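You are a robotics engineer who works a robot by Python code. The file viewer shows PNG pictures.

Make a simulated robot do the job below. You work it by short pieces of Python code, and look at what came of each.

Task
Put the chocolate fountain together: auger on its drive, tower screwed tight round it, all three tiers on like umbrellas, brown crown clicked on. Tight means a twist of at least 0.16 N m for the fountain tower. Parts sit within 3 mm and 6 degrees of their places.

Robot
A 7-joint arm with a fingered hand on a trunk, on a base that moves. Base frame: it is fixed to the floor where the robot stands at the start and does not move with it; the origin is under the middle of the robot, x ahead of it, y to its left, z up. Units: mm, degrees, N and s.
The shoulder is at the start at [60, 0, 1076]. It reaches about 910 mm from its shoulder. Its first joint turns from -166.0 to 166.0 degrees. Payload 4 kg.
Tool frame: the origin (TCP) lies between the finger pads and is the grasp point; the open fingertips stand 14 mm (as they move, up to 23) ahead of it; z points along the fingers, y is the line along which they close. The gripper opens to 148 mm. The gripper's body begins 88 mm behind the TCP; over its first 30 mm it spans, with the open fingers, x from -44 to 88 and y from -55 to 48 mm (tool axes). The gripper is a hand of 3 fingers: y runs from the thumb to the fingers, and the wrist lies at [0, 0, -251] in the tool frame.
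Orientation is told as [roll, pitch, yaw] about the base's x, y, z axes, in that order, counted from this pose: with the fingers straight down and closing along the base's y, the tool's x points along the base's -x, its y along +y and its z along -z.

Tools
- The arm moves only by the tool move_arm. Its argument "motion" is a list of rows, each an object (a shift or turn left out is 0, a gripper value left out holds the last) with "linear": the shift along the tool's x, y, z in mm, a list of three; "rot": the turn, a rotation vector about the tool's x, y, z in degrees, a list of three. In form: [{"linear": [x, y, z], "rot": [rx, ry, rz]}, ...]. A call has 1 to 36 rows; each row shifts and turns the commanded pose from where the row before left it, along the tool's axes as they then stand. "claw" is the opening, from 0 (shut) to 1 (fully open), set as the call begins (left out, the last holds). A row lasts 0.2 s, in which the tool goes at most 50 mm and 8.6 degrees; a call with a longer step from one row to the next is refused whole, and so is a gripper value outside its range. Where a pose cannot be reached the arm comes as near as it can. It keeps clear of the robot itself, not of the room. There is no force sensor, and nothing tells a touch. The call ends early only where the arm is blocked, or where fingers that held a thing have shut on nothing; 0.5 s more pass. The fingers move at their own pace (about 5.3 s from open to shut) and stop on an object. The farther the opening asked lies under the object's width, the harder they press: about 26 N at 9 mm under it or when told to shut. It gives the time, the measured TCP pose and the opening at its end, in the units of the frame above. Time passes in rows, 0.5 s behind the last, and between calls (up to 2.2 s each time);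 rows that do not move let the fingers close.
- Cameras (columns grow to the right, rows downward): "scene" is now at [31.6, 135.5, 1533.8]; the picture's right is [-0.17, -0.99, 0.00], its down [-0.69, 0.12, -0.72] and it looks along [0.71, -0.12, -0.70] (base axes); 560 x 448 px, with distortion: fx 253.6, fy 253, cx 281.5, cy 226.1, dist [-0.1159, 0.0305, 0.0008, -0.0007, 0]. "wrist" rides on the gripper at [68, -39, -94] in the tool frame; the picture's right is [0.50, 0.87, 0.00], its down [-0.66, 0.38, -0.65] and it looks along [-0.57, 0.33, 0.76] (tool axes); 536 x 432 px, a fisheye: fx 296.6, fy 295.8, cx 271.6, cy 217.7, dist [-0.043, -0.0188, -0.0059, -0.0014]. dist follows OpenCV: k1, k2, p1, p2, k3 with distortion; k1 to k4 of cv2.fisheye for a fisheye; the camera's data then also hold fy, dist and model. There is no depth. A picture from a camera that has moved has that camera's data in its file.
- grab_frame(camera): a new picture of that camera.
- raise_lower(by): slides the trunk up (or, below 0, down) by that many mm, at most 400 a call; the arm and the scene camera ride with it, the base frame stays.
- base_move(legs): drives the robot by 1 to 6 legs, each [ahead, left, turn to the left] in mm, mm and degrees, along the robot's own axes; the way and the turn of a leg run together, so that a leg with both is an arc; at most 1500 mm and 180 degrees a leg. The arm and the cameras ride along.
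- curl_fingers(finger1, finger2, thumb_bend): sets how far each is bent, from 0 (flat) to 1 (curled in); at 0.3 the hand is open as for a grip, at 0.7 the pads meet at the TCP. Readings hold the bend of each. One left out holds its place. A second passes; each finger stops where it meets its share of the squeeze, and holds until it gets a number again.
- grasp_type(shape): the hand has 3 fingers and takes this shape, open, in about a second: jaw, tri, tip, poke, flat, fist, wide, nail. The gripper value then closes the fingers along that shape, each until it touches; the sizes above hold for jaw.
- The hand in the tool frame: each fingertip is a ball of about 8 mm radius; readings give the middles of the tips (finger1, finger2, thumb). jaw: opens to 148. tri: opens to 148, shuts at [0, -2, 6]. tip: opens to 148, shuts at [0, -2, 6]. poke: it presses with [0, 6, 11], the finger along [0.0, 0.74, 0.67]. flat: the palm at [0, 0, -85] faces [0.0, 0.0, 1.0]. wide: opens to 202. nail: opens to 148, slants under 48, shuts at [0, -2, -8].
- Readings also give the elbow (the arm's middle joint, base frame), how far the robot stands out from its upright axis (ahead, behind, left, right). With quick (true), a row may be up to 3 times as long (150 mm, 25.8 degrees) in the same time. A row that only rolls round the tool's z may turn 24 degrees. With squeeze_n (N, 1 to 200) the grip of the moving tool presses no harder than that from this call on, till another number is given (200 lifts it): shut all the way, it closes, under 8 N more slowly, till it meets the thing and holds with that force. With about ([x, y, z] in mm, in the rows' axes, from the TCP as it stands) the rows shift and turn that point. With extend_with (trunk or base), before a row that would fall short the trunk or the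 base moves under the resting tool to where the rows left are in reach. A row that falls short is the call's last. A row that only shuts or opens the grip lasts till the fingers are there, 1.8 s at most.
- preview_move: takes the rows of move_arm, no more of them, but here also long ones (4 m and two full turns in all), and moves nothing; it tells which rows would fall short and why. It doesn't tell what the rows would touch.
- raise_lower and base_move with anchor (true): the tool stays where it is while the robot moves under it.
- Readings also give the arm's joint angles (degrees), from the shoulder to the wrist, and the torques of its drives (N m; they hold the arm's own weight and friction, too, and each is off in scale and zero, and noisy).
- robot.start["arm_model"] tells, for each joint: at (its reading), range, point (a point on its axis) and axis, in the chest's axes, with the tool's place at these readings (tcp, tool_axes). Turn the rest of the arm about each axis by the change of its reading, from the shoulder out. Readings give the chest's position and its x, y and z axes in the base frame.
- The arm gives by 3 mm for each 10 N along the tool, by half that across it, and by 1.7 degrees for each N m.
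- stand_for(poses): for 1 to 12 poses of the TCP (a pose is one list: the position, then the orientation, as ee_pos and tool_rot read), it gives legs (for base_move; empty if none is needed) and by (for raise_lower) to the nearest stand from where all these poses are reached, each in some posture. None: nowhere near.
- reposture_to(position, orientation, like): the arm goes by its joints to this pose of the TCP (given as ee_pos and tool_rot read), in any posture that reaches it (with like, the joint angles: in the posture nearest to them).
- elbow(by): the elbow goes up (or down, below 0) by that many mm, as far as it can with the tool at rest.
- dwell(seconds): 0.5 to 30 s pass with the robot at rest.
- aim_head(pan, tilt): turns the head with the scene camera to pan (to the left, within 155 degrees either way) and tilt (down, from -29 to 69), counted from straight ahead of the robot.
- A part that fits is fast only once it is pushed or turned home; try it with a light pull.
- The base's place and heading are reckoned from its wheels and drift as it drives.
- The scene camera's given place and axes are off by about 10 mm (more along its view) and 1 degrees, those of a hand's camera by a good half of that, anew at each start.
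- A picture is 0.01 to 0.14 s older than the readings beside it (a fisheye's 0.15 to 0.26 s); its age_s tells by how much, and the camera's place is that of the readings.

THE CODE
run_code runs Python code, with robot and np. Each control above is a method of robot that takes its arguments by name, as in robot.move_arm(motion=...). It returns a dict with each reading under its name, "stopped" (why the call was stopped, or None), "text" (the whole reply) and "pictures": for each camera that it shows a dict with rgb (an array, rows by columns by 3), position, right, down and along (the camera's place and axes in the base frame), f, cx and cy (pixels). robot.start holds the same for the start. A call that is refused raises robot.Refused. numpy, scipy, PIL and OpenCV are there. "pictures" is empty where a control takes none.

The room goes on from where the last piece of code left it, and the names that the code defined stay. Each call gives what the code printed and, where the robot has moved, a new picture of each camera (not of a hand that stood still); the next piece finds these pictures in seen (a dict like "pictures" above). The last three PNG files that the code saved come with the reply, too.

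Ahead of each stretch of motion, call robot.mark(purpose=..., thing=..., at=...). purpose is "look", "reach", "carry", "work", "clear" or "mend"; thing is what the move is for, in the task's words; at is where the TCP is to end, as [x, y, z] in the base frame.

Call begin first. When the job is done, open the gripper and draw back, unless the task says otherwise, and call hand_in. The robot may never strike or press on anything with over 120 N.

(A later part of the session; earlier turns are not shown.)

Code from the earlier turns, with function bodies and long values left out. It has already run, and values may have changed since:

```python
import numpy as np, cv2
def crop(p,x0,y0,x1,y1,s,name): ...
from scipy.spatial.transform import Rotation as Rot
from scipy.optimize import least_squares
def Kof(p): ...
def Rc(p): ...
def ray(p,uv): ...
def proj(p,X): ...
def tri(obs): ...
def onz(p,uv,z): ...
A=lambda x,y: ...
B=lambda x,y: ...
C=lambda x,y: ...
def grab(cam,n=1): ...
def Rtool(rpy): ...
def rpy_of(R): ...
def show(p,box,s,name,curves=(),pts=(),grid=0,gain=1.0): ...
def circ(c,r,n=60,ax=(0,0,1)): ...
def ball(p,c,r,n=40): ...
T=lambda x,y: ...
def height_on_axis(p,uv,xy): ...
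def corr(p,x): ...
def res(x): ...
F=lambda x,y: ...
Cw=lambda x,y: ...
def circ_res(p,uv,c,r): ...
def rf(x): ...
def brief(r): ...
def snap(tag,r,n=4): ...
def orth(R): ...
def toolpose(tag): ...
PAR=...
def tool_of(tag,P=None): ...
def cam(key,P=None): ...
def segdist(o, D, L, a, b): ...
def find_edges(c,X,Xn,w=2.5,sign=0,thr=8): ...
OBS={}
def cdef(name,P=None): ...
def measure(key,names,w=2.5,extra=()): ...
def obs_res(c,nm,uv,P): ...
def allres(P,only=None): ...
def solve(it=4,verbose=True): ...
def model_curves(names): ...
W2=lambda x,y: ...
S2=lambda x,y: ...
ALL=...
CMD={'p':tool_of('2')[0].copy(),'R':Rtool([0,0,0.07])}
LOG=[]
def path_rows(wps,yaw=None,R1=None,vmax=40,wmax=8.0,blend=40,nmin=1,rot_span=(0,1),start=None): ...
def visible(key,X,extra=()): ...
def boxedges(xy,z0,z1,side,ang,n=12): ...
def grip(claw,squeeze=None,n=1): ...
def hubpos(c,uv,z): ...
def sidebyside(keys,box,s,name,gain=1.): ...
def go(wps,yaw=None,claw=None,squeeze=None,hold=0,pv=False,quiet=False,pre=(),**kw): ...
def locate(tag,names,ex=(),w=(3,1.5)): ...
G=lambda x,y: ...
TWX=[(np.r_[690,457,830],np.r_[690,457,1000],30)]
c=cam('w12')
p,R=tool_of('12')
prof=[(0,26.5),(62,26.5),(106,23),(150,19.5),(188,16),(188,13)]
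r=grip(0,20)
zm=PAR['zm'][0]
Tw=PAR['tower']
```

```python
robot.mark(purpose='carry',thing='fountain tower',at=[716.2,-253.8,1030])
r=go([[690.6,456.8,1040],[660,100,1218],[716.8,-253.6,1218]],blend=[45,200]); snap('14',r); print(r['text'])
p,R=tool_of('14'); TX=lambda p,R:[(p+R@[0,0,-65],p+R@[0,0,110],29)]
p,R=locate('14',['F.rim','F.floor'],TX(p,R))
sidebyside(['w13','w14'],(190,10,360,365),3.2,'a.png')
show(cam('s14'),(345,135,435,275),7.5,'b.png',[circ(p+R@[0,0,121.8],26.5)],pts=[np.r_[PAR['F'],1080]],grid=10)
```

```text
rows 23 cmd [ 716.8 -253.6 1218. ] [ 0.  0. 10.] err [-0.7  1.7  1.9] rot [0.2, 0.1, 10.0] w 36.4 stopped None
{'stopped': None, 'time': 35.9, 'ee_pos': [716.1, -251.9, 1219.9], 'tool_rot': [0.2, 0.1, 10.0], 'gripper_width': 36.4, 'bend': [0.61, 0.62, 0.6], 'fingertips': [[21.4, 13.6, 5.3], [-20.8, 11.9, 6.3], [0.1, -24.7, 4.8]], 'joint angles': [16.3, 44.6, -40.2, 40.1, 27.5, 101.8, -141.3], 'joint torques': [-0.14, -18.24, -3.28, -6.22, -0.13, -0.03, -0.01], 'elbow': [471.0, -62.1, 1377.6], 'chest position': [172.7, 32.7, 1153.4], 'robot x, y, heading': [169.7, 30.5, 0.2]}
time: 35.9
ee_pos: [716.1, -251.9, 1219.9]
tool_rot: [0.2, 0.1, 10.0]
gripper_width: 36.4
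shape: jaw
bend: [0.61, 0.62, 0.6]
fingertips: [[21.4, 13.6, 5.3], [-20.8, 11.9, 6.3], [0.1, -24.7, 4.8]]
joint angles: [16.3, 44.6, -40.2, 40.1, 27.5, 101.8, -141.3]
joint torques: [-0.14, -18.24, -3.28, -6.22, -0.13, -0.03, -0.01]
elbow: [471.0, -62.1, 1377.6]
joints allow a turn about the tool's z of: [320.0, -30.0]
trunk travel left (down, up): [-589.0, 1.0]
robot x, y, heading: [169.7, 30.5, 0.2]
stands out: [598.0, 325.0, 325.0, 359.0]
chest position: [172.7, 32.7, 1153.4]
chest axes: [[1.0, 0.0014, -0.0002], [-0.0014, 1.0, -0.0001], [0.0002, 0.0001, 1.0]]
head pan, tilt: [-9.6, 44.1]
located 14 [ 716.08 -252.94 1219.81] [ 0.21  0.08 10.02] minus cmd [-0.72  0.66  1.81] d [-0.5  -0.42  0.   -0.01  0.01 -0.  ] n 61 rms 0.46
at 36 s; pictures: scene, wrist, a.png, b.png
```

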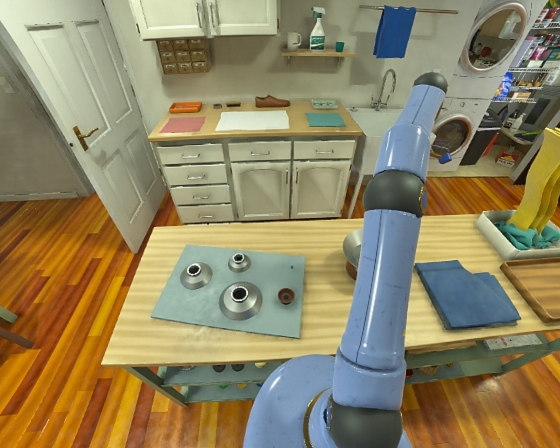

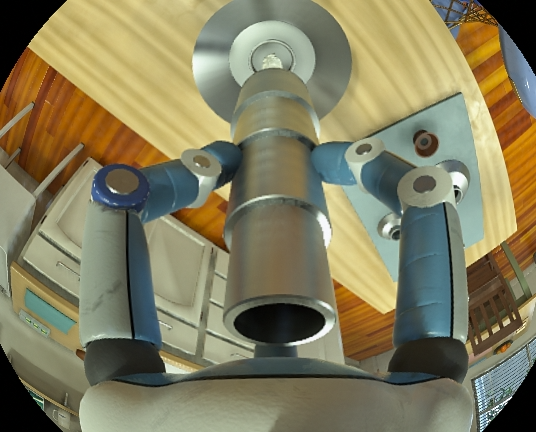

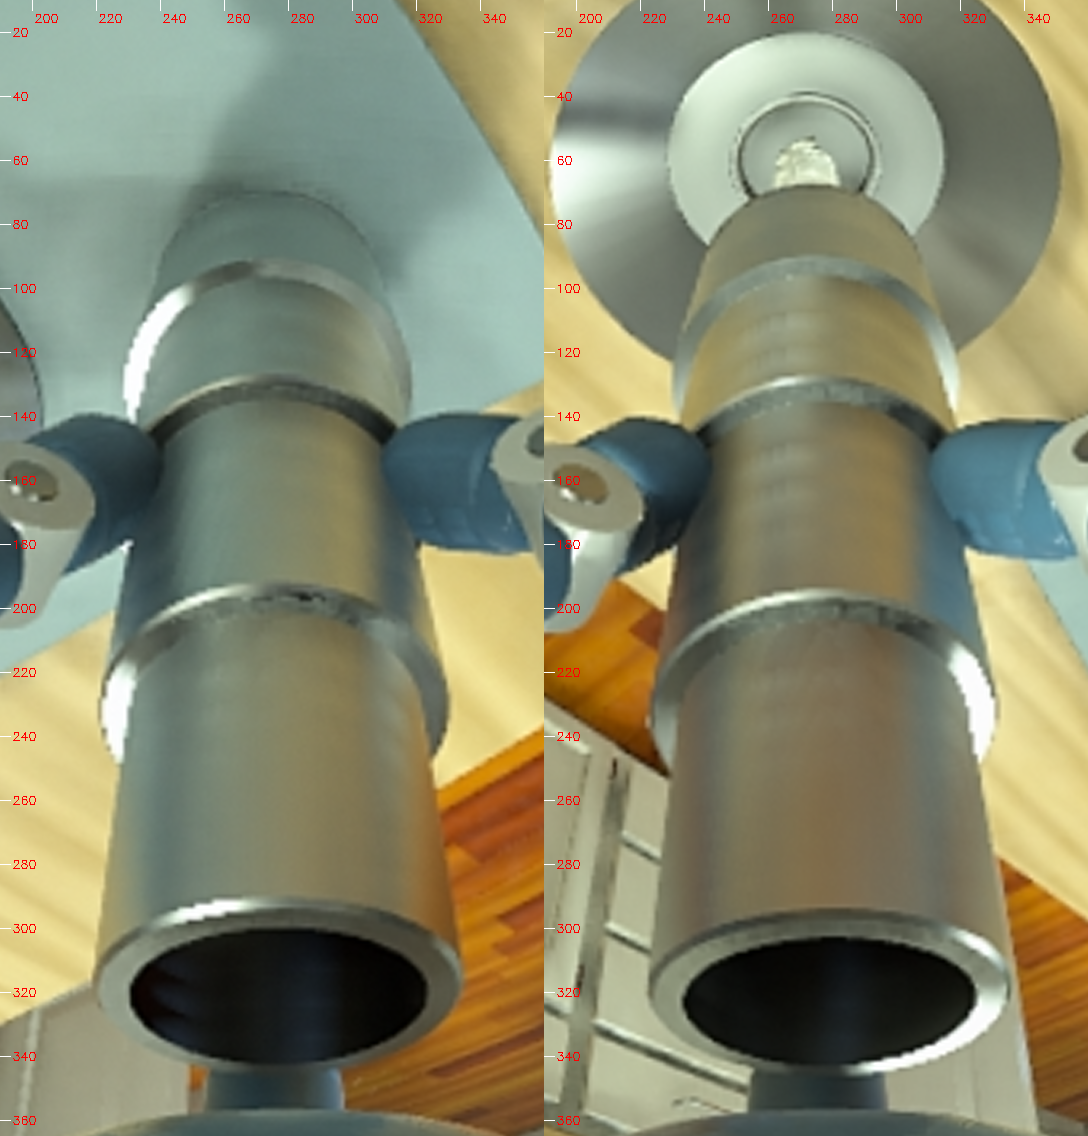

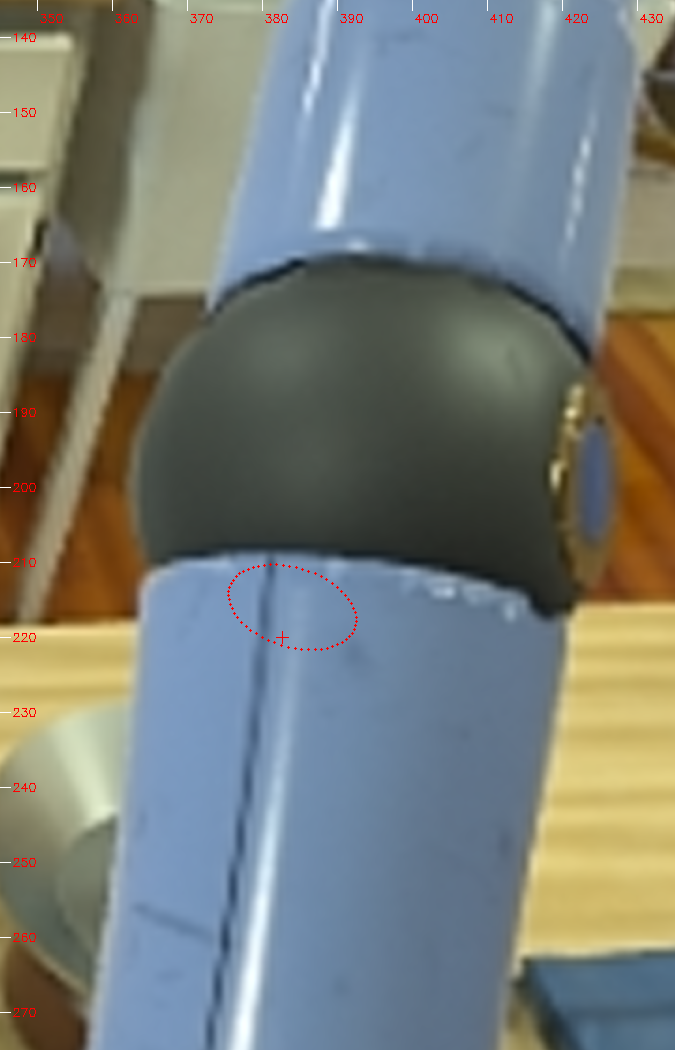

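```python
def frame_of(x):
    ax=np.array([np.tan(np.radians(x[3])),np.tan(np.radians(x[4])),1.]); return np.array(x[:3]),ax/np.linalg.norm(ax)
def feat_pts(c,x,f):
    o,ax=frame_of(x); d=c['position']-o; d=d-ax*(d@ax); D=np.linalg.norm(d); e1=d/D; e2=np.cross(ax,e1)
    if f['k']=='c':
        t=np.radians(np.concatenate([np.linspace(a_,b_,max(3,int((b_-a_)/7))) for a_,b_ in f['arc']])); n=np.outer(np.cos(t),e1)+np.outer(np.sin(t),e2)
        X=o+ax*f['z']+f['r']*n; return X,X+.1*np.cross(ax,n),X+n*.5
    t=np.arccos(f['r']/D); zs=np.linspace(*f['z'],10); X=[];N=[]
    for sg in(1,-1):
        n=np.cos(t)*e1+sg*np.sin(t)*e2; X+=[o+ax*z+f['r']*n for z in zs]; N+=[n]*10
    X=np.array(X); return X,X+ax*.5,X+np.array(N)*.5
def feat_res(c,x,f,uv):
    o,ax=frame_of(x); d=ray(c,uv); cp=c['position']
    if f['k']=='c':
        ce=o+ax*f['z']; X=cp+d*(((ce-cp)@ax)/(d@ax))[:,None]; u=X-ce; u/=np.linalg.norm(u,axis=1)[:,None]
        n=np.cross(ce+f['r']*u-cp,np.cross(ax,u)); n/=np.linalg.norm(n,axis=1)[:,None]; return (d*n).sum(1)*c['f']
    n=np.cross(d,ax); n/=np.linalg.norm(n,axis=1)[:,None]; L=np.linalg.norm(o+ax*np.mean(f['z'])-cp)
    return (np.abs(n@(o-cp))-f['r'])/L*c['f']
def feat_meas(key,x,feats,w):
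    c=cam(key); out=[]
    for f in feats:
        X,Xt,Xn=feat_pts(c,x,f); uv,ok=find_edges(c,X,(Xt,Xn),w,f.get('s',0),6); ok&=visible(key,X,f.get('ex',())); out.append(uv[ok])
    return out
def fit_pose(key,x0,feats,ws=(4,2,1.5),prior=(5,5,3,3,3),png=None,box=(190,40,360,365),s_=3.4):
    c=cam(key); x=np.array(x0,float)
    for w in ws:
        M=feat_meas(key,x,feats,w)
        s=least_squares(lambda y:np.concatenate([feat_res(c,y,f,uv)/.5 for f,uv in zip(feats,M) if len(uv)]+[(y-x0)/np.array(prior)]),x,loss='cauchy',f_scale=w); x=s.x
    print(key,'pose',x.round(2),'sd',np.sqrt(np.diag(np.linalg.inv(s.jac.T@s.jac))).round(2),[(len(uv),round(float(np.median(feat_res(c,x,f,uv))),2) if len(uv) else 0) for f,uv in zip(feats,M)])
    if png: show(c,box,s_,png,[feat_pts(c,x,f)[0] for f in feats],grid=20)
    return x
def calib_feats(key,x,feats,ws=(2.5,1.5)):
    c=cam(key)
    for w in ws:
        for f,uv in zip(feats,feat_meas(key,x,feats,w)):
            if len(uv)>2: f['r']=float(least_squares(lambda r_:feat_res(c,x,dict(f,r=r_[0]),uv),[f['r']],loss='cauchy',f_scale=.5).x[0])
    print([(f['z'],round(f['r'],2)) for f in feats])
HT=PAR['tower.in'][0]
TF=[dict(k='c',z=HT,r=13,arc=[(-180,175)],s=1),dict(k='s',z=(162,184),r=16.3),dict(k='s',z=(130,148),r=19.7),dict(k='s',z=(10,55),r=26.5),dict(k='c',z=0,r=26.5,arc=[(-60,60)])]
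PAR['d.w13']=np.zeros(6); locate('13',['mid.rim','small.rim','big.rim','mat1','mat2'],TWX)
x13=np.r_[Tw,zm,0,0]; x13=fit_pose('w13',x13,TF[:4],prior=(3,3,.3,.02,.02)); calib_feats('w13',x13,TF); x13=fit_pose('w13',x13,TF,png='a.png')
p,R=tool_of('14'); x14=fit_pose('w14',np.r_[p+R@[0,0,121.8],0,0],TF,png='b.png')
print('bottom rel tool 13',x13[:3]-tool_of('13')[0],'14',x14[:3]-p,'F',PAR['F'])
print('auger top from w10', onz(cam('w10'),(220+381/7,35+765/7),1080.5))
```

```text
located 13 [690.9  457.61 950.16] [0.19 0.12 9.98] minus cmd [ 0.3   0.81 -0.34] d [ 0.51  0.58 -0.48  0.01  0.01  0.02] n 53 rms 0.5
w13 pose [689.74 456.53 828.46   0.01  -0.14] sd [0.12 0.18 0.07 0.03 0.06] [(50, -0.01), (20, 0.09), (19, -0.41), (17, 0.48)]
[(np.float64(186.97044070476665), 13.01), ((162, 184), 16.33), ((130, 148), 19.53), ((10, 55), 26.83), (0, 26.69)]
w13 pose [689.56 456.76 828.46   0.07  -0.21] sd [0.14 0.15 0.06 0.05 0.05] [(50, 0.0), (20, 0.0), (19, -0.0), (18, 0.06), (13, 0.04)]
w14 pose [ 713.6  -254.77 1097.8     0.63    0.54] sd [0.14 0.13 0.07 0.05 0.05] [(50, -0.08), (15, -0.01), (20, 0.08), (19, 0.28), (16, -0.19)]
bottom rel tool 13 [  -1.34024216   -0.8521853  -121.70025156] 14 [  -2.48131051   -1.83137841 -122.00374341] F [ 716.19122975 -253.7691972 ]
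auger top from w10 [ 716.12788209 -253.7280444  1080.5       ]
at 36 s; pictures: a.png, b.png
```

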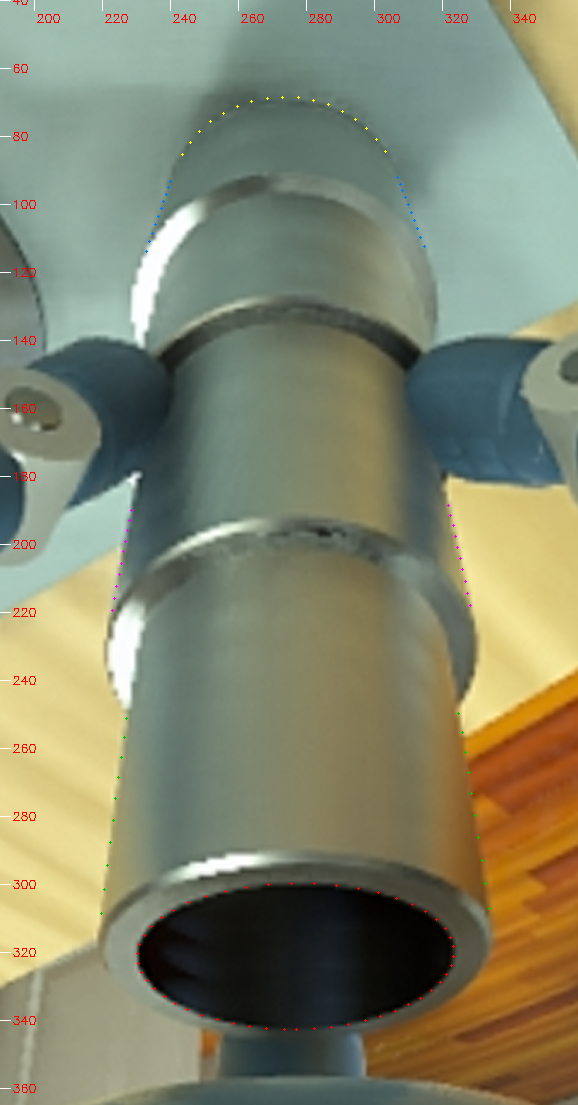

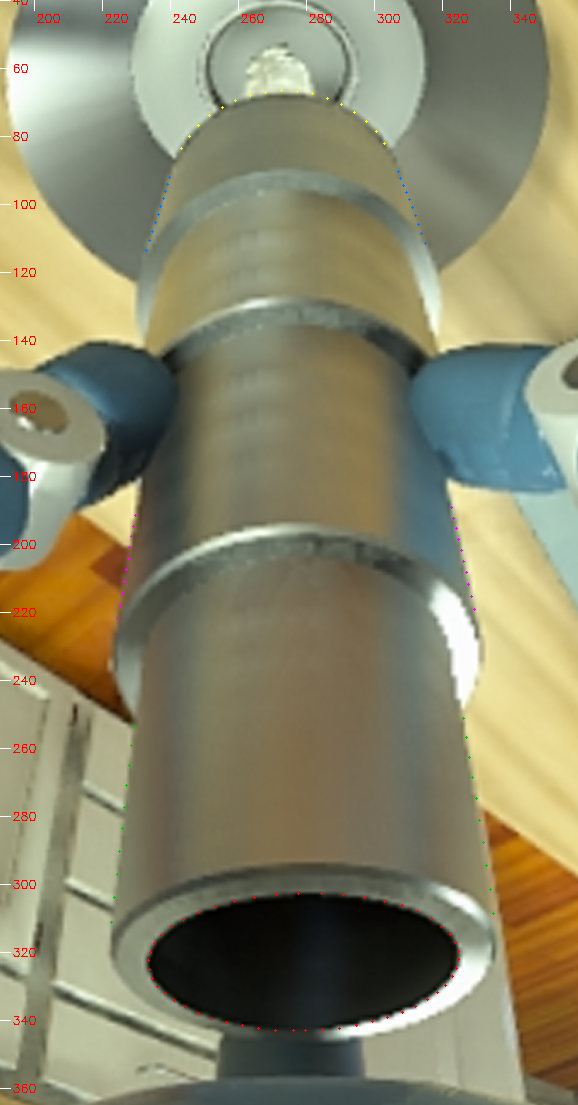

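```python
def upright(x,extra=(0,0)):
    ax=frame_of(np.r_[x[:3],x[3]+extra[0],x[4]+extra[1]])[1]; return Rot.from_rotvec(np.cross(ax,[0,0,1])).as_matrix()
R1=upright(x14,(0,.08))@CMD['R']
r=go([[718.0,-253.8,1205],[718.0,-253.8,1160]],R1=R1,rot_span=(0,.25),vmax=10,blend=5); snap('15',r,2)
p,R=tool_of('15'); p,R=locate('15',['F.rim','F.floor'],TX(p,R))
x15=fit_pose('w15',np.r_[p+[-1.2,-.6,-122],0,0],TF,png='b.png',box=(190,10,360,365),s_=3); print(x15[:3]-p)
```

```text
rows 8 cmd [ 718.  -253.8 1160. ] [ 0.5 -0.7 10. ] err [-1.7 -1.3  1.2] rot [0.5, -0.6, 10.0] w 36.3 stopped None
{'stopped': None, 'time': 38.0, 'ee_pos': [716.3, -255.1, 1161.2], 'tool_rot': [0.5, -0.6, 10.0], 'gripper_width': 36.3, 'bend': [0.61, 0.62, 0.6], 'fingertips': [[21.9, 12.8, 4.5], [-19.6, 12.9, 6.6], [0.1, -24.7, 4.8]], 'joint angles': [11.3, 43.3, -42.3, 55.3, 28.2, 90.0, -144.8], 'joint torques': [-0.08, -17.28, -3.68, -7.14, -0.04, -0.01, 0.04], 'elbow': [472.8, -38.6, 1379.8], 'chest position': [172.8, 32.4, 1153.2], 'robot x, y, heading': [169.7, 30.5, 0.2]}
located 15 [ 716.74 -254.49 1160.81] [ 0.55 -0.51  9.94] minus cmd [-1.26 -0.69  0.81] d [ 0.2   0.22  0.1   0.01 -0.01 -0.  ] n 59 rms 0.73
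w15 pose [ 715.35 -255.23 1038.71    0.11    0.03] sd [0.14 0.12 0.07 0.05 0.04] [(50, -0.08), (19, -0.09), (20, 0.15), (20, 0.21), (16, -0.15)]
[  -1.3841517    -0.74196438 -122.10143842]
at 38 s; pictures: scene, wrist, b.png
```

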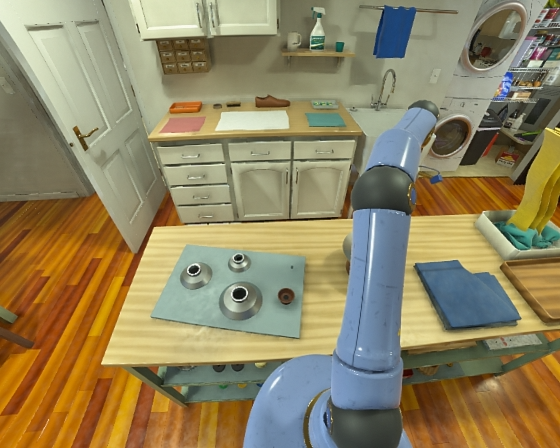

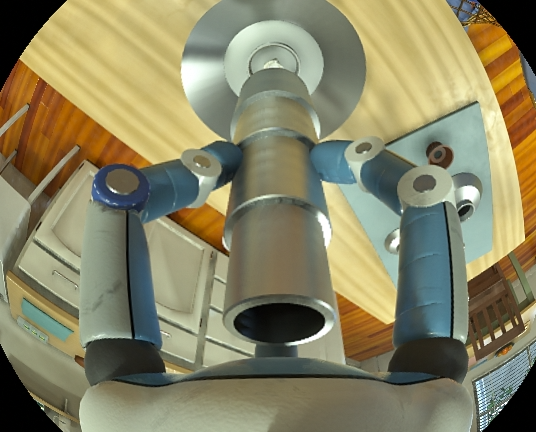

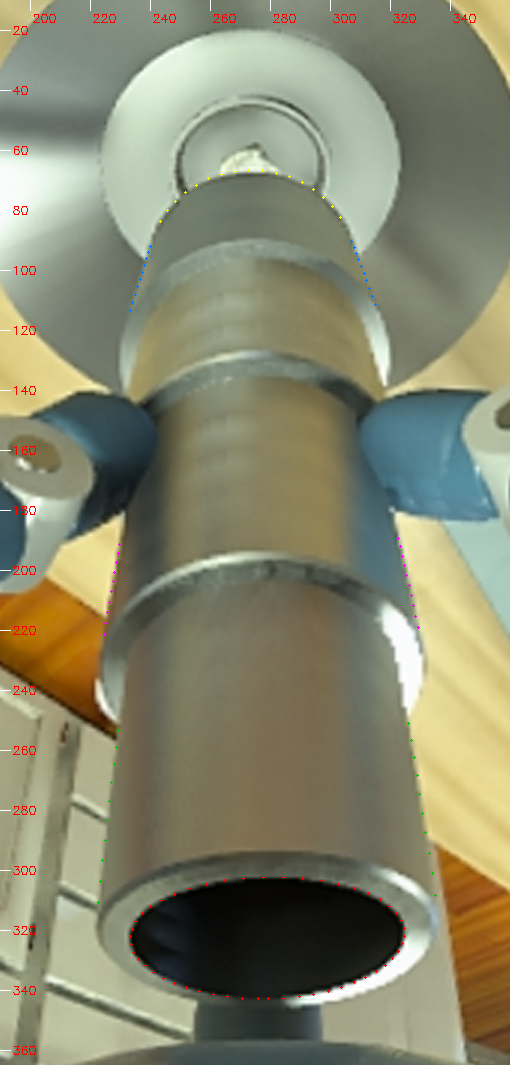

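```python
r=go([[718.7,-252.8,1145],[718.7,-252.8,1043]],vmax=14,blend=5); snap('16',r,2)
p,R=tool_of('16'); p,R=locate('16',['F.rim','F.floor'],TX(p,R))
x16=fit_pose('w16',np.r_[p+[-1.2,-.6,-122],0,0],TF,png='b.png',box=(190,10,360,365),s_=3); print(x16[:3]-p)
Fx=PAR['F']
show(cam('w16'),(215,45,335,135),9,'a.png',[circ(np.r_[Fx,914],28),circ(np.r_[Fx,914],31)],grid=10)
show(cam('w3'),(120,230,180,285),15,'c.png',[circ(np.r_[Fx,914],28),circ(np.r_[Fx,914],31),circ(np.r_[Fx,902],31),circ(np.r_[Fx,902],28)],grid=10)
```

```text
rows 11 cmd [ 718.7 -252.8 1043. ] [ 0.5 -0.7 10. ] err [-0.2 -0.3  0.8] rot [0.5, -0.6, 10.0] w 36.3 stopped None
{'stopped': None, 'time': 41.4, 'ee_pos': [718.5, -253.1, 1043.8], 'tool_rot': [0.5, -0.6, 10.0], 'gripper_width': 36.3, 'bend': [0.61, 0.62, 0.6], 'fingertips': [[20.9, 13.7, 5.0], [-20.4, 12.8, 5.6], [-0.2, -24.5, 5.5]], 'joint angles': [8.6, 46.9, -40.2, 70.9, 30.4, 72.5, -148.5], 'joint torques': [0.24, -17.83, -4.46, -6.92, -0.01, 0.05, 0.02], 'elbow': [491.3, -29.8, 1364.1], 'chest position': [172.9, 32.4, 1153.6], 'robot x, y, heading': [169.7, 30.5, 0.2]}
located 16 [ 717.84 -252.45 1043.85] [ 0.45 -0.53  9.99] minus cmd [-0.86  0.35  0.85] d [-0.83  0.22  0.12  0.    0.   -0.  ] n 54 rms 0.78
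w16 pose [ 716.54 -252.62  921.71    0.12   -0.11] sd [0.15 0.14 0.07 0.05 0.05] [(50, -0.03), (20, -0.07), (17, 0.19), (17, 0.28), (15, -0.25)]
[  -1.30508024   -0.17324443 -122.14594049]
at 41 s; pictures: scene, wrist, b.png, a.png, c.png
```

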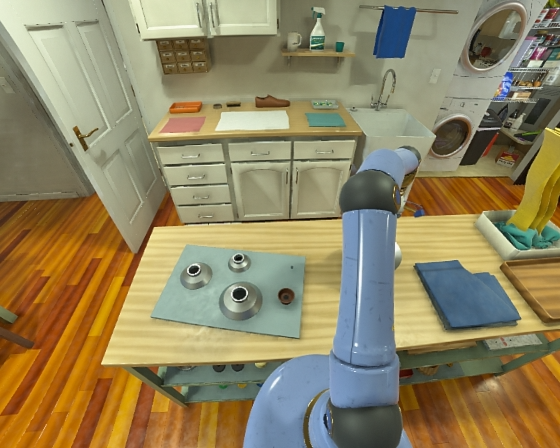

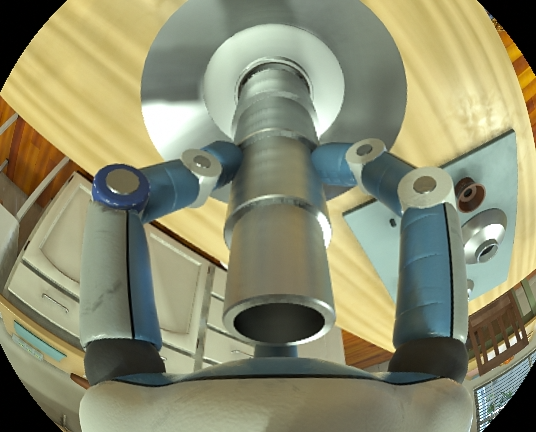

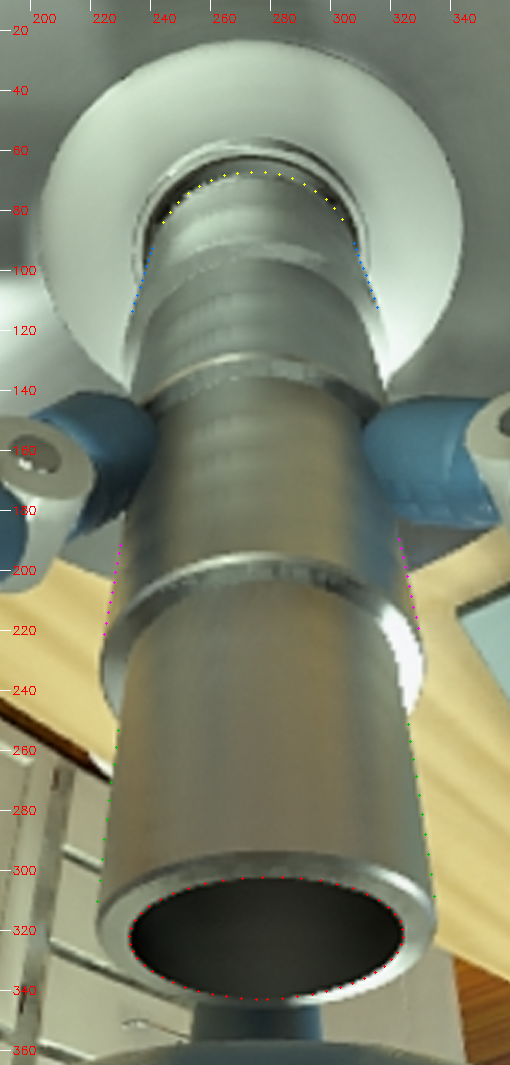

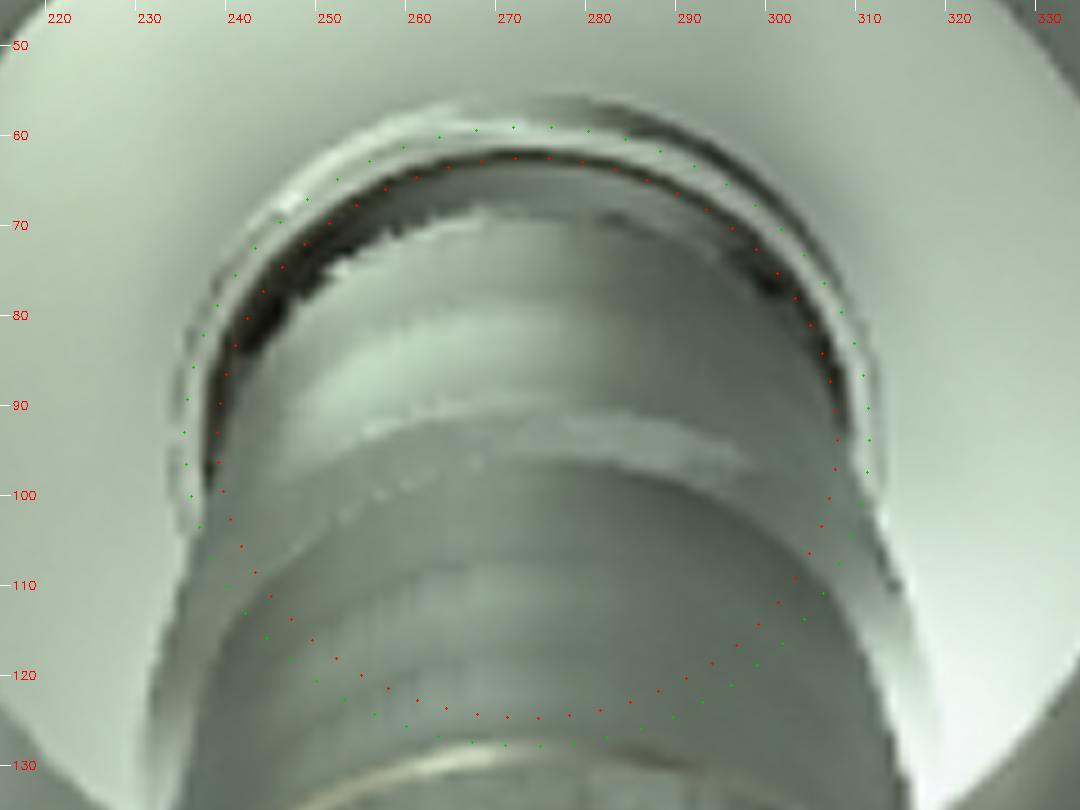

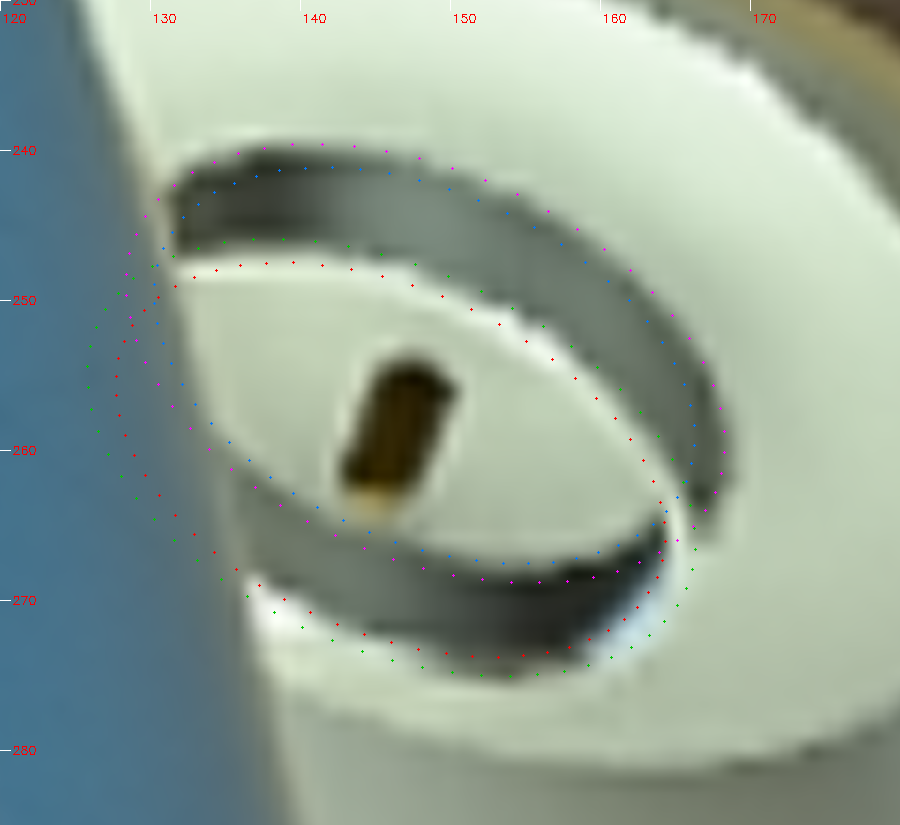

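```python
def tower_check(tag,r,png='b.png'):
    snap(tag,r,2); p,R=tool_of(tag); p,R=locate(tag,['F.rim','F.floor'],TX(p,R))
    x=fit_pose('w'+tag,np.r_[p+R@[2.4,-1.6,122],0,0],TF,png=png,box=(190,10,360,365),s_=3); print('bottom-tool',(x[:3]-p).round(2)); return x
r=go([[718.4,-253.7,1039],[718.4,-253.7,1030]],vmax=3.5,blend=2); x17=tower_check('17',r)
```

```text
rows 6 cmd [ 718.4 -253.7 1030. ] [ 0.5 -0.7 10. ] err [-1.1 -0.3  1.5] rot [0.5, -0.6, 10.0] w 36.3 stopped None
{'stopped': None, 'time': 43.0, 'ee_pos': [717.3, -254.0, 1031.5], 'tool_rot': [0.5, -0.6, 10.0], 'gripper_width': 36.3, 'bend': [0.61, 0.62, 0.6], 'fingertips': [[22.1, 14.2, 4.4], [-20.4, 12.8, 5.6], [-0.2, -24.5, 5.5]], 'joint angles': [8.8, 47.6, -39.6, 72.0, 30.7, 70.7, -148.9], 'joint torques': [0.17, -18.01, -4.37, -6.38, 0.04, -0.05, -0.04], 'elbow': [495.2, -30.5, 1361.9], 'chest position': [172.9, 32.4, 1153.6], 'robot x, y, heading': [169.7, 30.5, 0.2]}
located 17 [ 717.48 -253.19 1032.05] [ 0.5  -0.5   9.97] minus cmd [-0.92  0.51  2.05] d [-0.66  0.16  0.57  0.    0.01 -0.  ] n 51 rms 0.65
w17 pose [ 714.48 -254.12  909.96    0.6     0.06] sd [0.14 0.13 0.07 0.05 0.05] [(47, 0.09), (19, -0.1), (19, -0.08), (18, 0.06), (15, 0.08)]
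bottom-tool [  -3.     -0.93 -122.09]
at 43 s; pictures: scene, wrist, b.png
```

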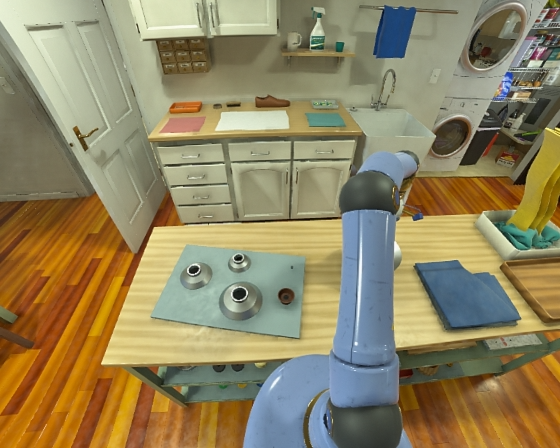

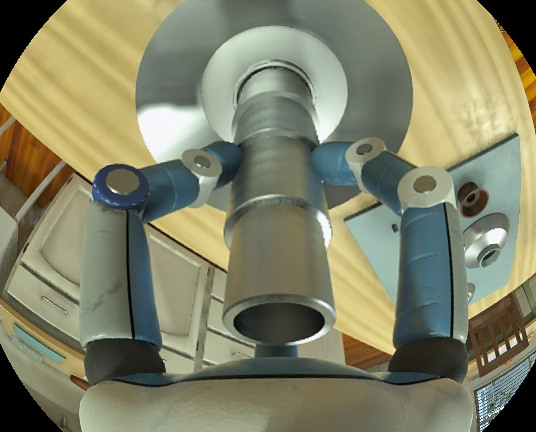

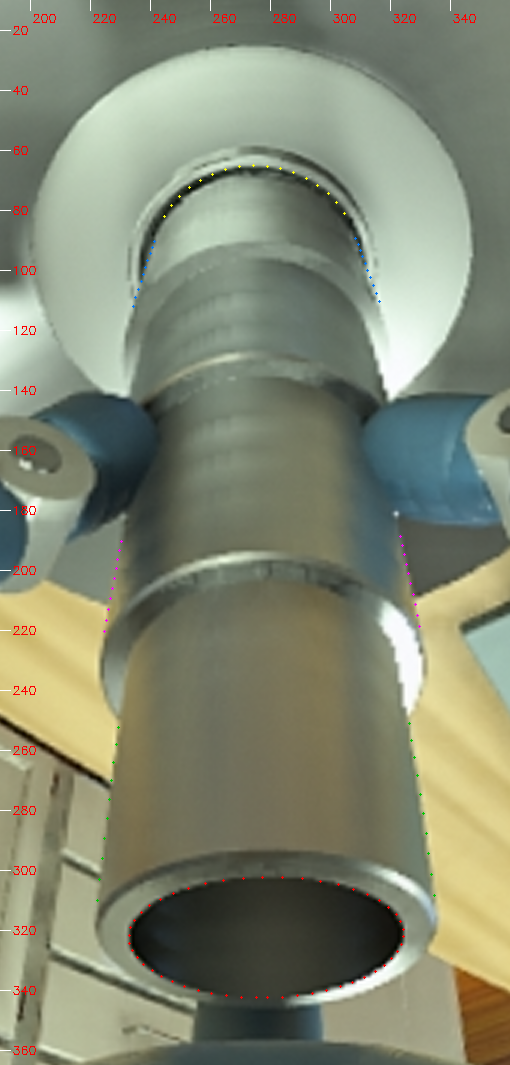

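```python
TF2=TF[:3]+[dict(k='s',z=(25,55),r=TF[3]['r'])]
def tower_check(tag,r,png=None):
    snap(tag,r,2); p,R=tool_of(tag); p,R=locate(tag,['F.rim','F.floor'],TX(p,R))
    x=fit_pose('w'+tag,np.r_[PAR['F'],p[2]-122,0,0],TF2,png=png,box=(190,10,360,365),s_=3,prior=(1,1,3,2,2)); print('bottom-tool',(x[:3]-p).round(2),'top',(x[:3]+frame_of(x)[1]*HT).round(2)); return x
r=go([[718.3,-253.8,1025]],vmax=2); x18=tower_check('18',r)
sidebyside(['w17','w18'],(190,10,360,365),3,'a.png')
```

```text
rows 4 cmd [ 718.3 -253.8 1025. ] [ 0.5 -0.7 10. ] err [-0.6 -0.4  5.5] rot [0.5, -0.6, 10.0] w 36.4 stopped None
{'stopped': None, 'time': 43.8, 'ee_pos': [717.7, -254.2, 1030.5], 'tool_rot': [0.5, -0.6, 10.0], 'gripper_width': 36.4, 'bend': [0.61, 0.62, 0.6], 'fingertips': [[22.1, 14.2, 4.4], [-19.6, 12.1, 5.4], [-0.2, -24.5, 5.5]], 'joint angles': [8.9, 47.8, -39.4, 72.1, 30.7, 70.5, -149.0], 'joint torques': [0.33, -14.05, -2.91, -4.52, 0.08, -0.28, -0.03], 'elbow': [497.6, -31.8, 1360.5], 'chest position': [172.3, 32.6, 1153.8], 'robot x, y, heading': [169.7, 30.5, 0.2]}
located 18 [ 717.09 -254.05 1029.5 ] [ 0.54 -0.62  9.99] minus cmd [-1.21 -0.25  4.5 ] d [-0.68 -0.26 -0.96  0.    0.01  0.  ] n 51 rms 0.66
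w18 pose [ 715.26 -254.53  907.49    0.05   -0.09] sd [0.25 0.22 0.07 0.08 0.07] [(47, -0.01), (20, 0.02), (18, 0.09), (15, 0.01)]
bottom-tool [  -1.82   -0.48 -122.01] top [ 715.42 -254.84 1094.46]
at 44 s; pictures: scene, wrist, a.png
```

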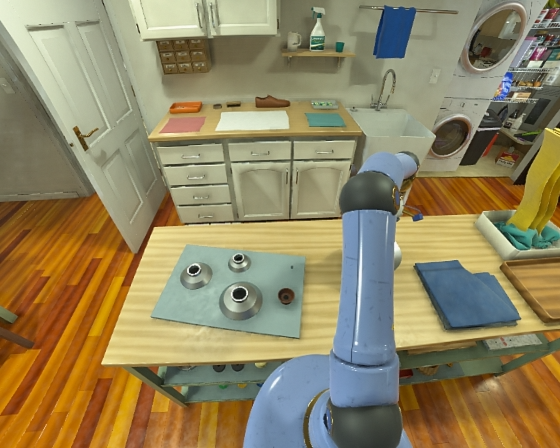

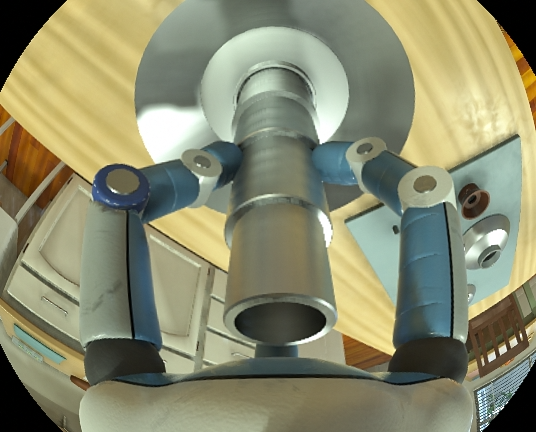

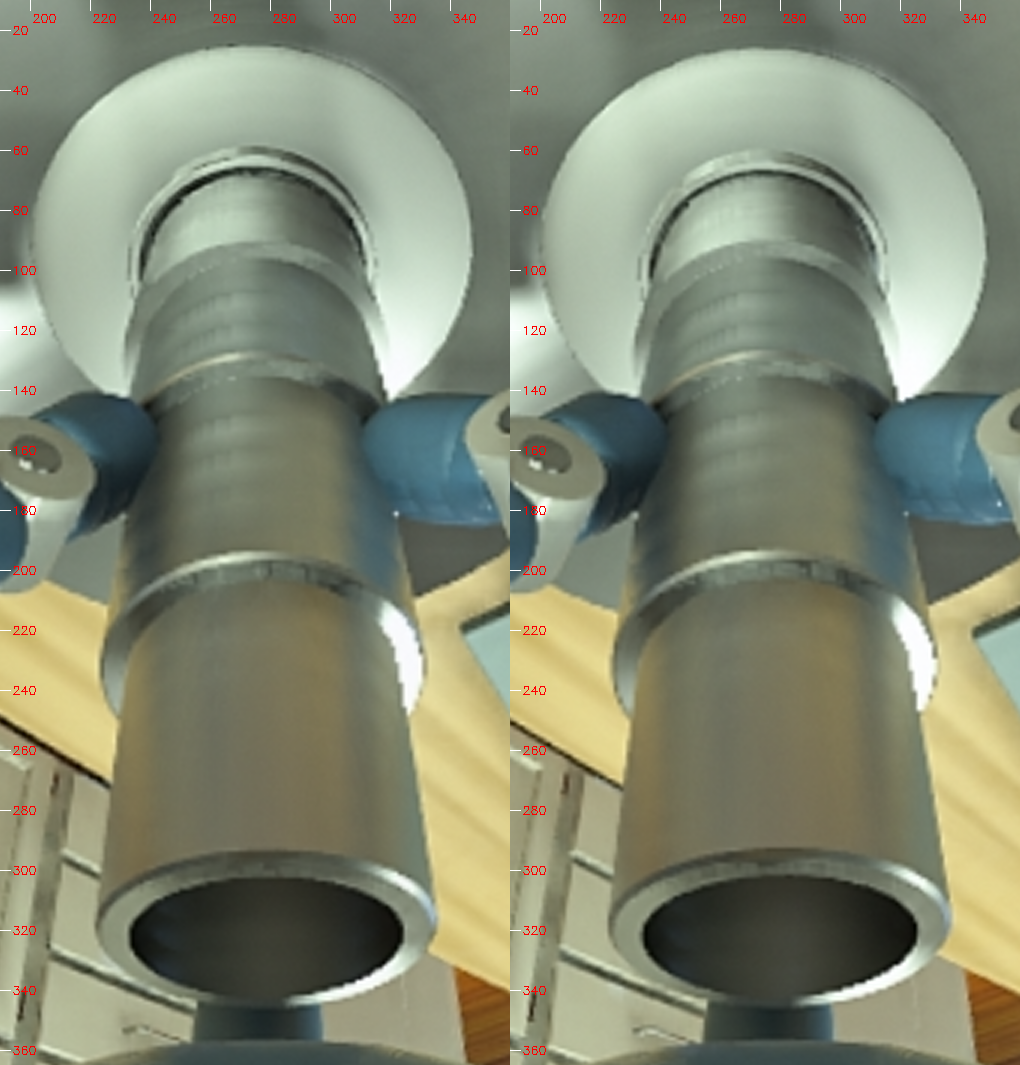

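```python
AXC=CMD['p'][:2]+[-1.4,-.5]
def screw(deg,dz,step=12,shift=(0,0),claw=None,squeeze=None):
    global AXC
    n=max(1,int(np.ceil(abs(deg)/step))); rows=[]; p,R=CMD['p'],CMD['R']; p0,Ra=p,R; c0=np.r_[AXC,p[2]]
    for i in range(1,n+1):
        Rz=Rot.from_euler('z',-deg*i/n,degrees=True).as_matrix(); q=c0+Rz@(p0-c0)+np.r_[shift,dz]*i/n; Rn=Rz@Ra
        rows.append({'linear':[round(float(v),4) for v in R.T@(q-p)],'rot':[round(float(v),4) for v in Rot.from_matrix(R.T@Rn).as_rotvec(degrees=True)]}); p,R=q,Rn
    t=robot.preview_move(motion=rows)['text']
    if 'every row is in reach' not in t: raise RuntimeError(t)
    kw={}
    if claw is not None: kw['claw']=claw
    if squeeze is not None: kw['squeeze_n']=squeeze
    r=robot.move_arm(motion=rows,**kw); CMD['p'],CMD['R']=p,R; CMD['yaw']-=deg; AXC=AXC+shift
    r['cmd']=(p.copy(),R.copy()); LOG.append({k:v for k,v in r.items() if k!='pictures'})
    print('yaw cmd',round(CMD['yaw'],1),'rot',r['tool_rot'],'cmd',rpy_of(R).round(1),'z',r['ee_pos'][2],'err',(np.array(r['ee_pos'])-p).round(1),'tq',r['joint torques'],'j7',r['joint angles'][6],'w',r['gripper_width'],r['stopped'])
    return r
robot.mark(purpose='work',thing='fountain tower',at=[716.2,-253.8,1024])
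r=screw(80,-.5,step=8); x19=tower_check('19',r,'a.png')
```

```text
yaw cmd -70 rot [0.8, -0.7, -69.9] cmd [  0.5  -0.7 -70. ] z 1028.8 err [-1.1 -0.6  4.3] tq [-0.38, -14.54, -4.62, -5.18, 0.29, -0.06, 0.04] j7 -76.0 w 36.4 None
located 19 [ 716.3  -254.68 1028.47] [  0.81  -0.81 -69.89] minus cmd [-1.34  0.91  3.97] d [-0.32  0.85 -0.11  0.   -0.    0.  ] n 47 rms 0.62
w19 pose [ 715.83 -253.72  906.58   -0.17    0.07] sd [0.25 0.23 0.07 0.08 0.07] [(40, -0.0), (18, 0.03), (17, -0.22), (18, 0.0)]
bottom-tool [  -0.47    0.96 -121.89] top [ 715.28 -253.49 1093.55]
at 46 s; pictures: scene, wrist, a.png
```

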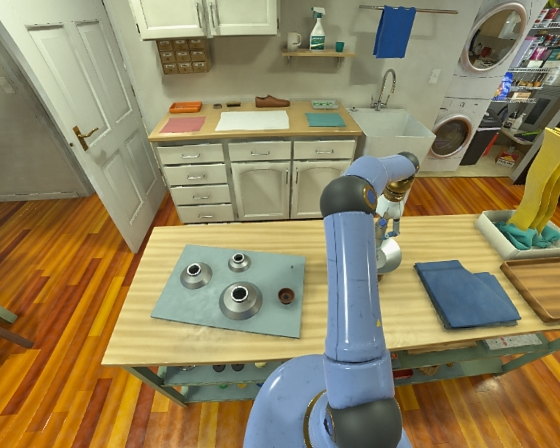

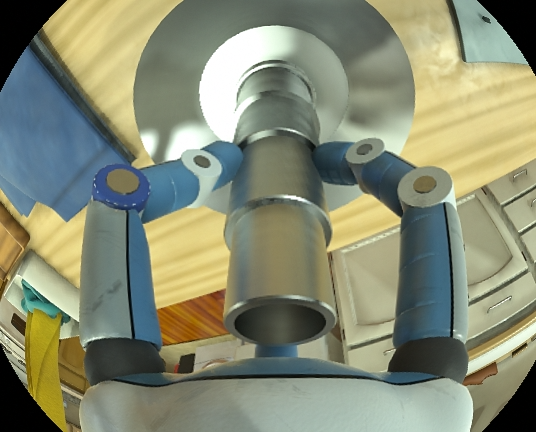

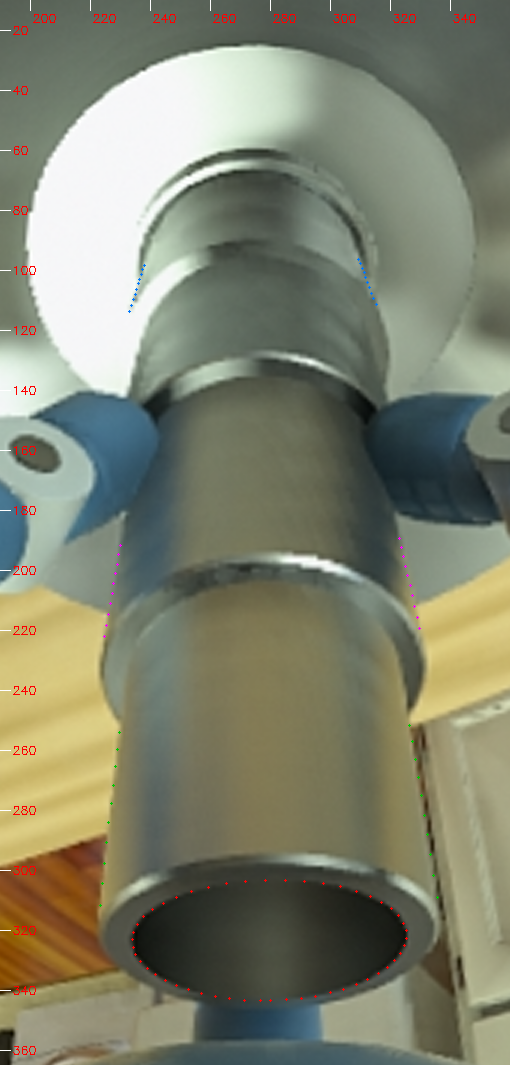

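```python
r=screw(120,-1.2,step=10,shift=(.3,0)); x20=tower_check('20',r,'a.png')
```

```text
yaw cmd -190 rot [0.8, -0.8, 170.0] cmd [  0.5  -0.7 170. ] z 1027.5 err [-0.   0.2  4.2] tq [-0.47, -15.44, -5.98, -3.64, 0.51, 0.1, -0.01] j7 37.6 w 35.9 None
located 20 [ 715.75 -253.02 1027.33] [  0.77  -0.83 170.03] minus cmd [0.03 1.27 4.03] d [ 0.43  1.1  -0.39  0.01  0.    0.  ] n 47 rms 0.84
w20 pose [ 716.62 -253.31  905.3     0.15    0.21] sd [0.29 0.15 0.07 0.09 0.05] [(46, 0.0), (20, -0.03), (17, 0.0), (16, 0.01)]
bottom-tool [   0.87   -0.28 -122.02] top [ 717.1  -252.62 1092.27]
at 49 s; pictures: scene, wrist, a.png
```

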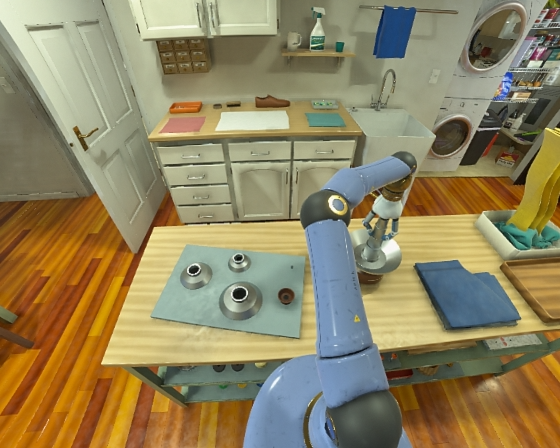

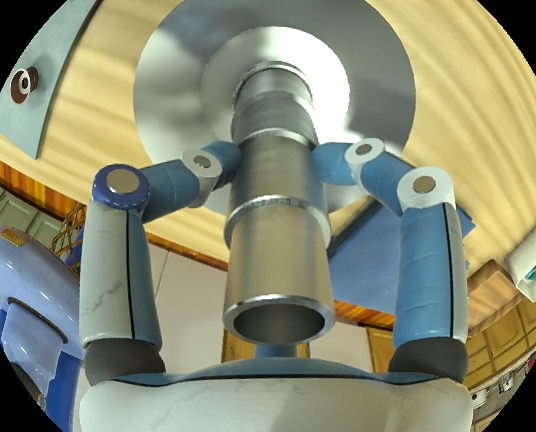

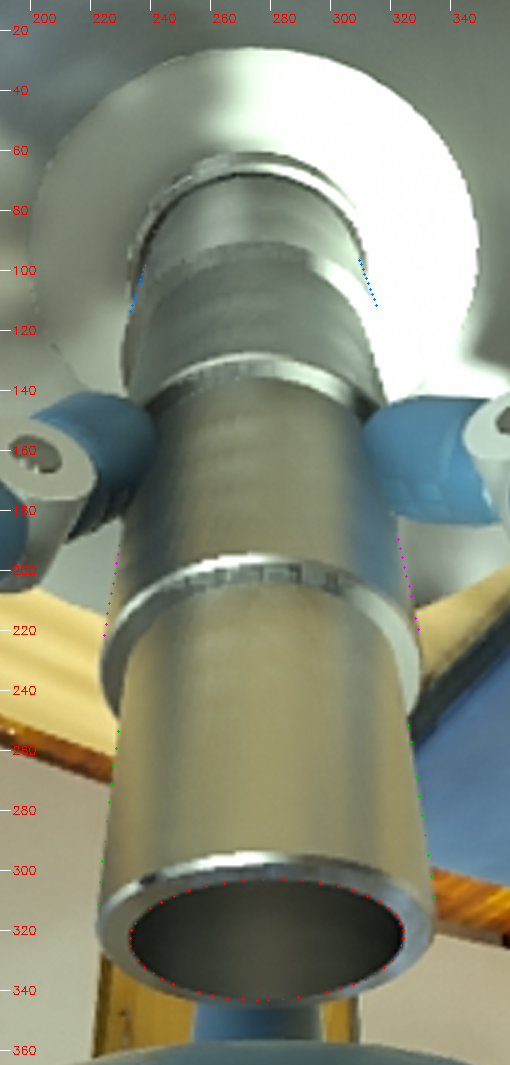

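```python
print([l for l in r['text'].split('\n') if 'allow' in l])
r=screw(130,-1.3,step=10); x21=tower_check('21',r,'a.png'); print([l for l in r['text'].split('\n') if 'allow' in l])
sidebyside(['s11','s20','s21'],(345,235,405,292),7,'b.png')
```

```text
["joints allow a turn about the tool's z of: [140.0, -260.0]"]
yaw cmd -320 rot [0.5, -0.7, 39.7] cmd [ 0.5 -0.7 40. ] z 1026.7 err [ 0.  -0.3  4.7] tq [-1.38, -15.99, -6.0, -2.74, 0.91, 0.11, 0.06] j7 164.0 w 35.9 None
located 21 [ 716.33 -253.12 1025.81] [ 0.47 -0.78 39.73] minus cmd [-1.84  0.04  3.81] d [-2.14  0.4  -0.51  0.01  0.02 -0.  ] n 50 rms 0.65
w21 pose [ 715.81 -254.67  903.95   -0.25    0.07] sd [0.19 0.34 0.07 0.06 0.11] [(42, 0.03), (20, 0.02), (18, 0.09), (11, -0.04)]
bottom-tool [  -0.52   -1.54 -121.87] top [ 714.99 -254.42 1090.92]
["joints allow a turn about the tool's z of: [10.0, -360.0]"]
at 52 s; pictures: scene, wrist, a.png, b.png
```

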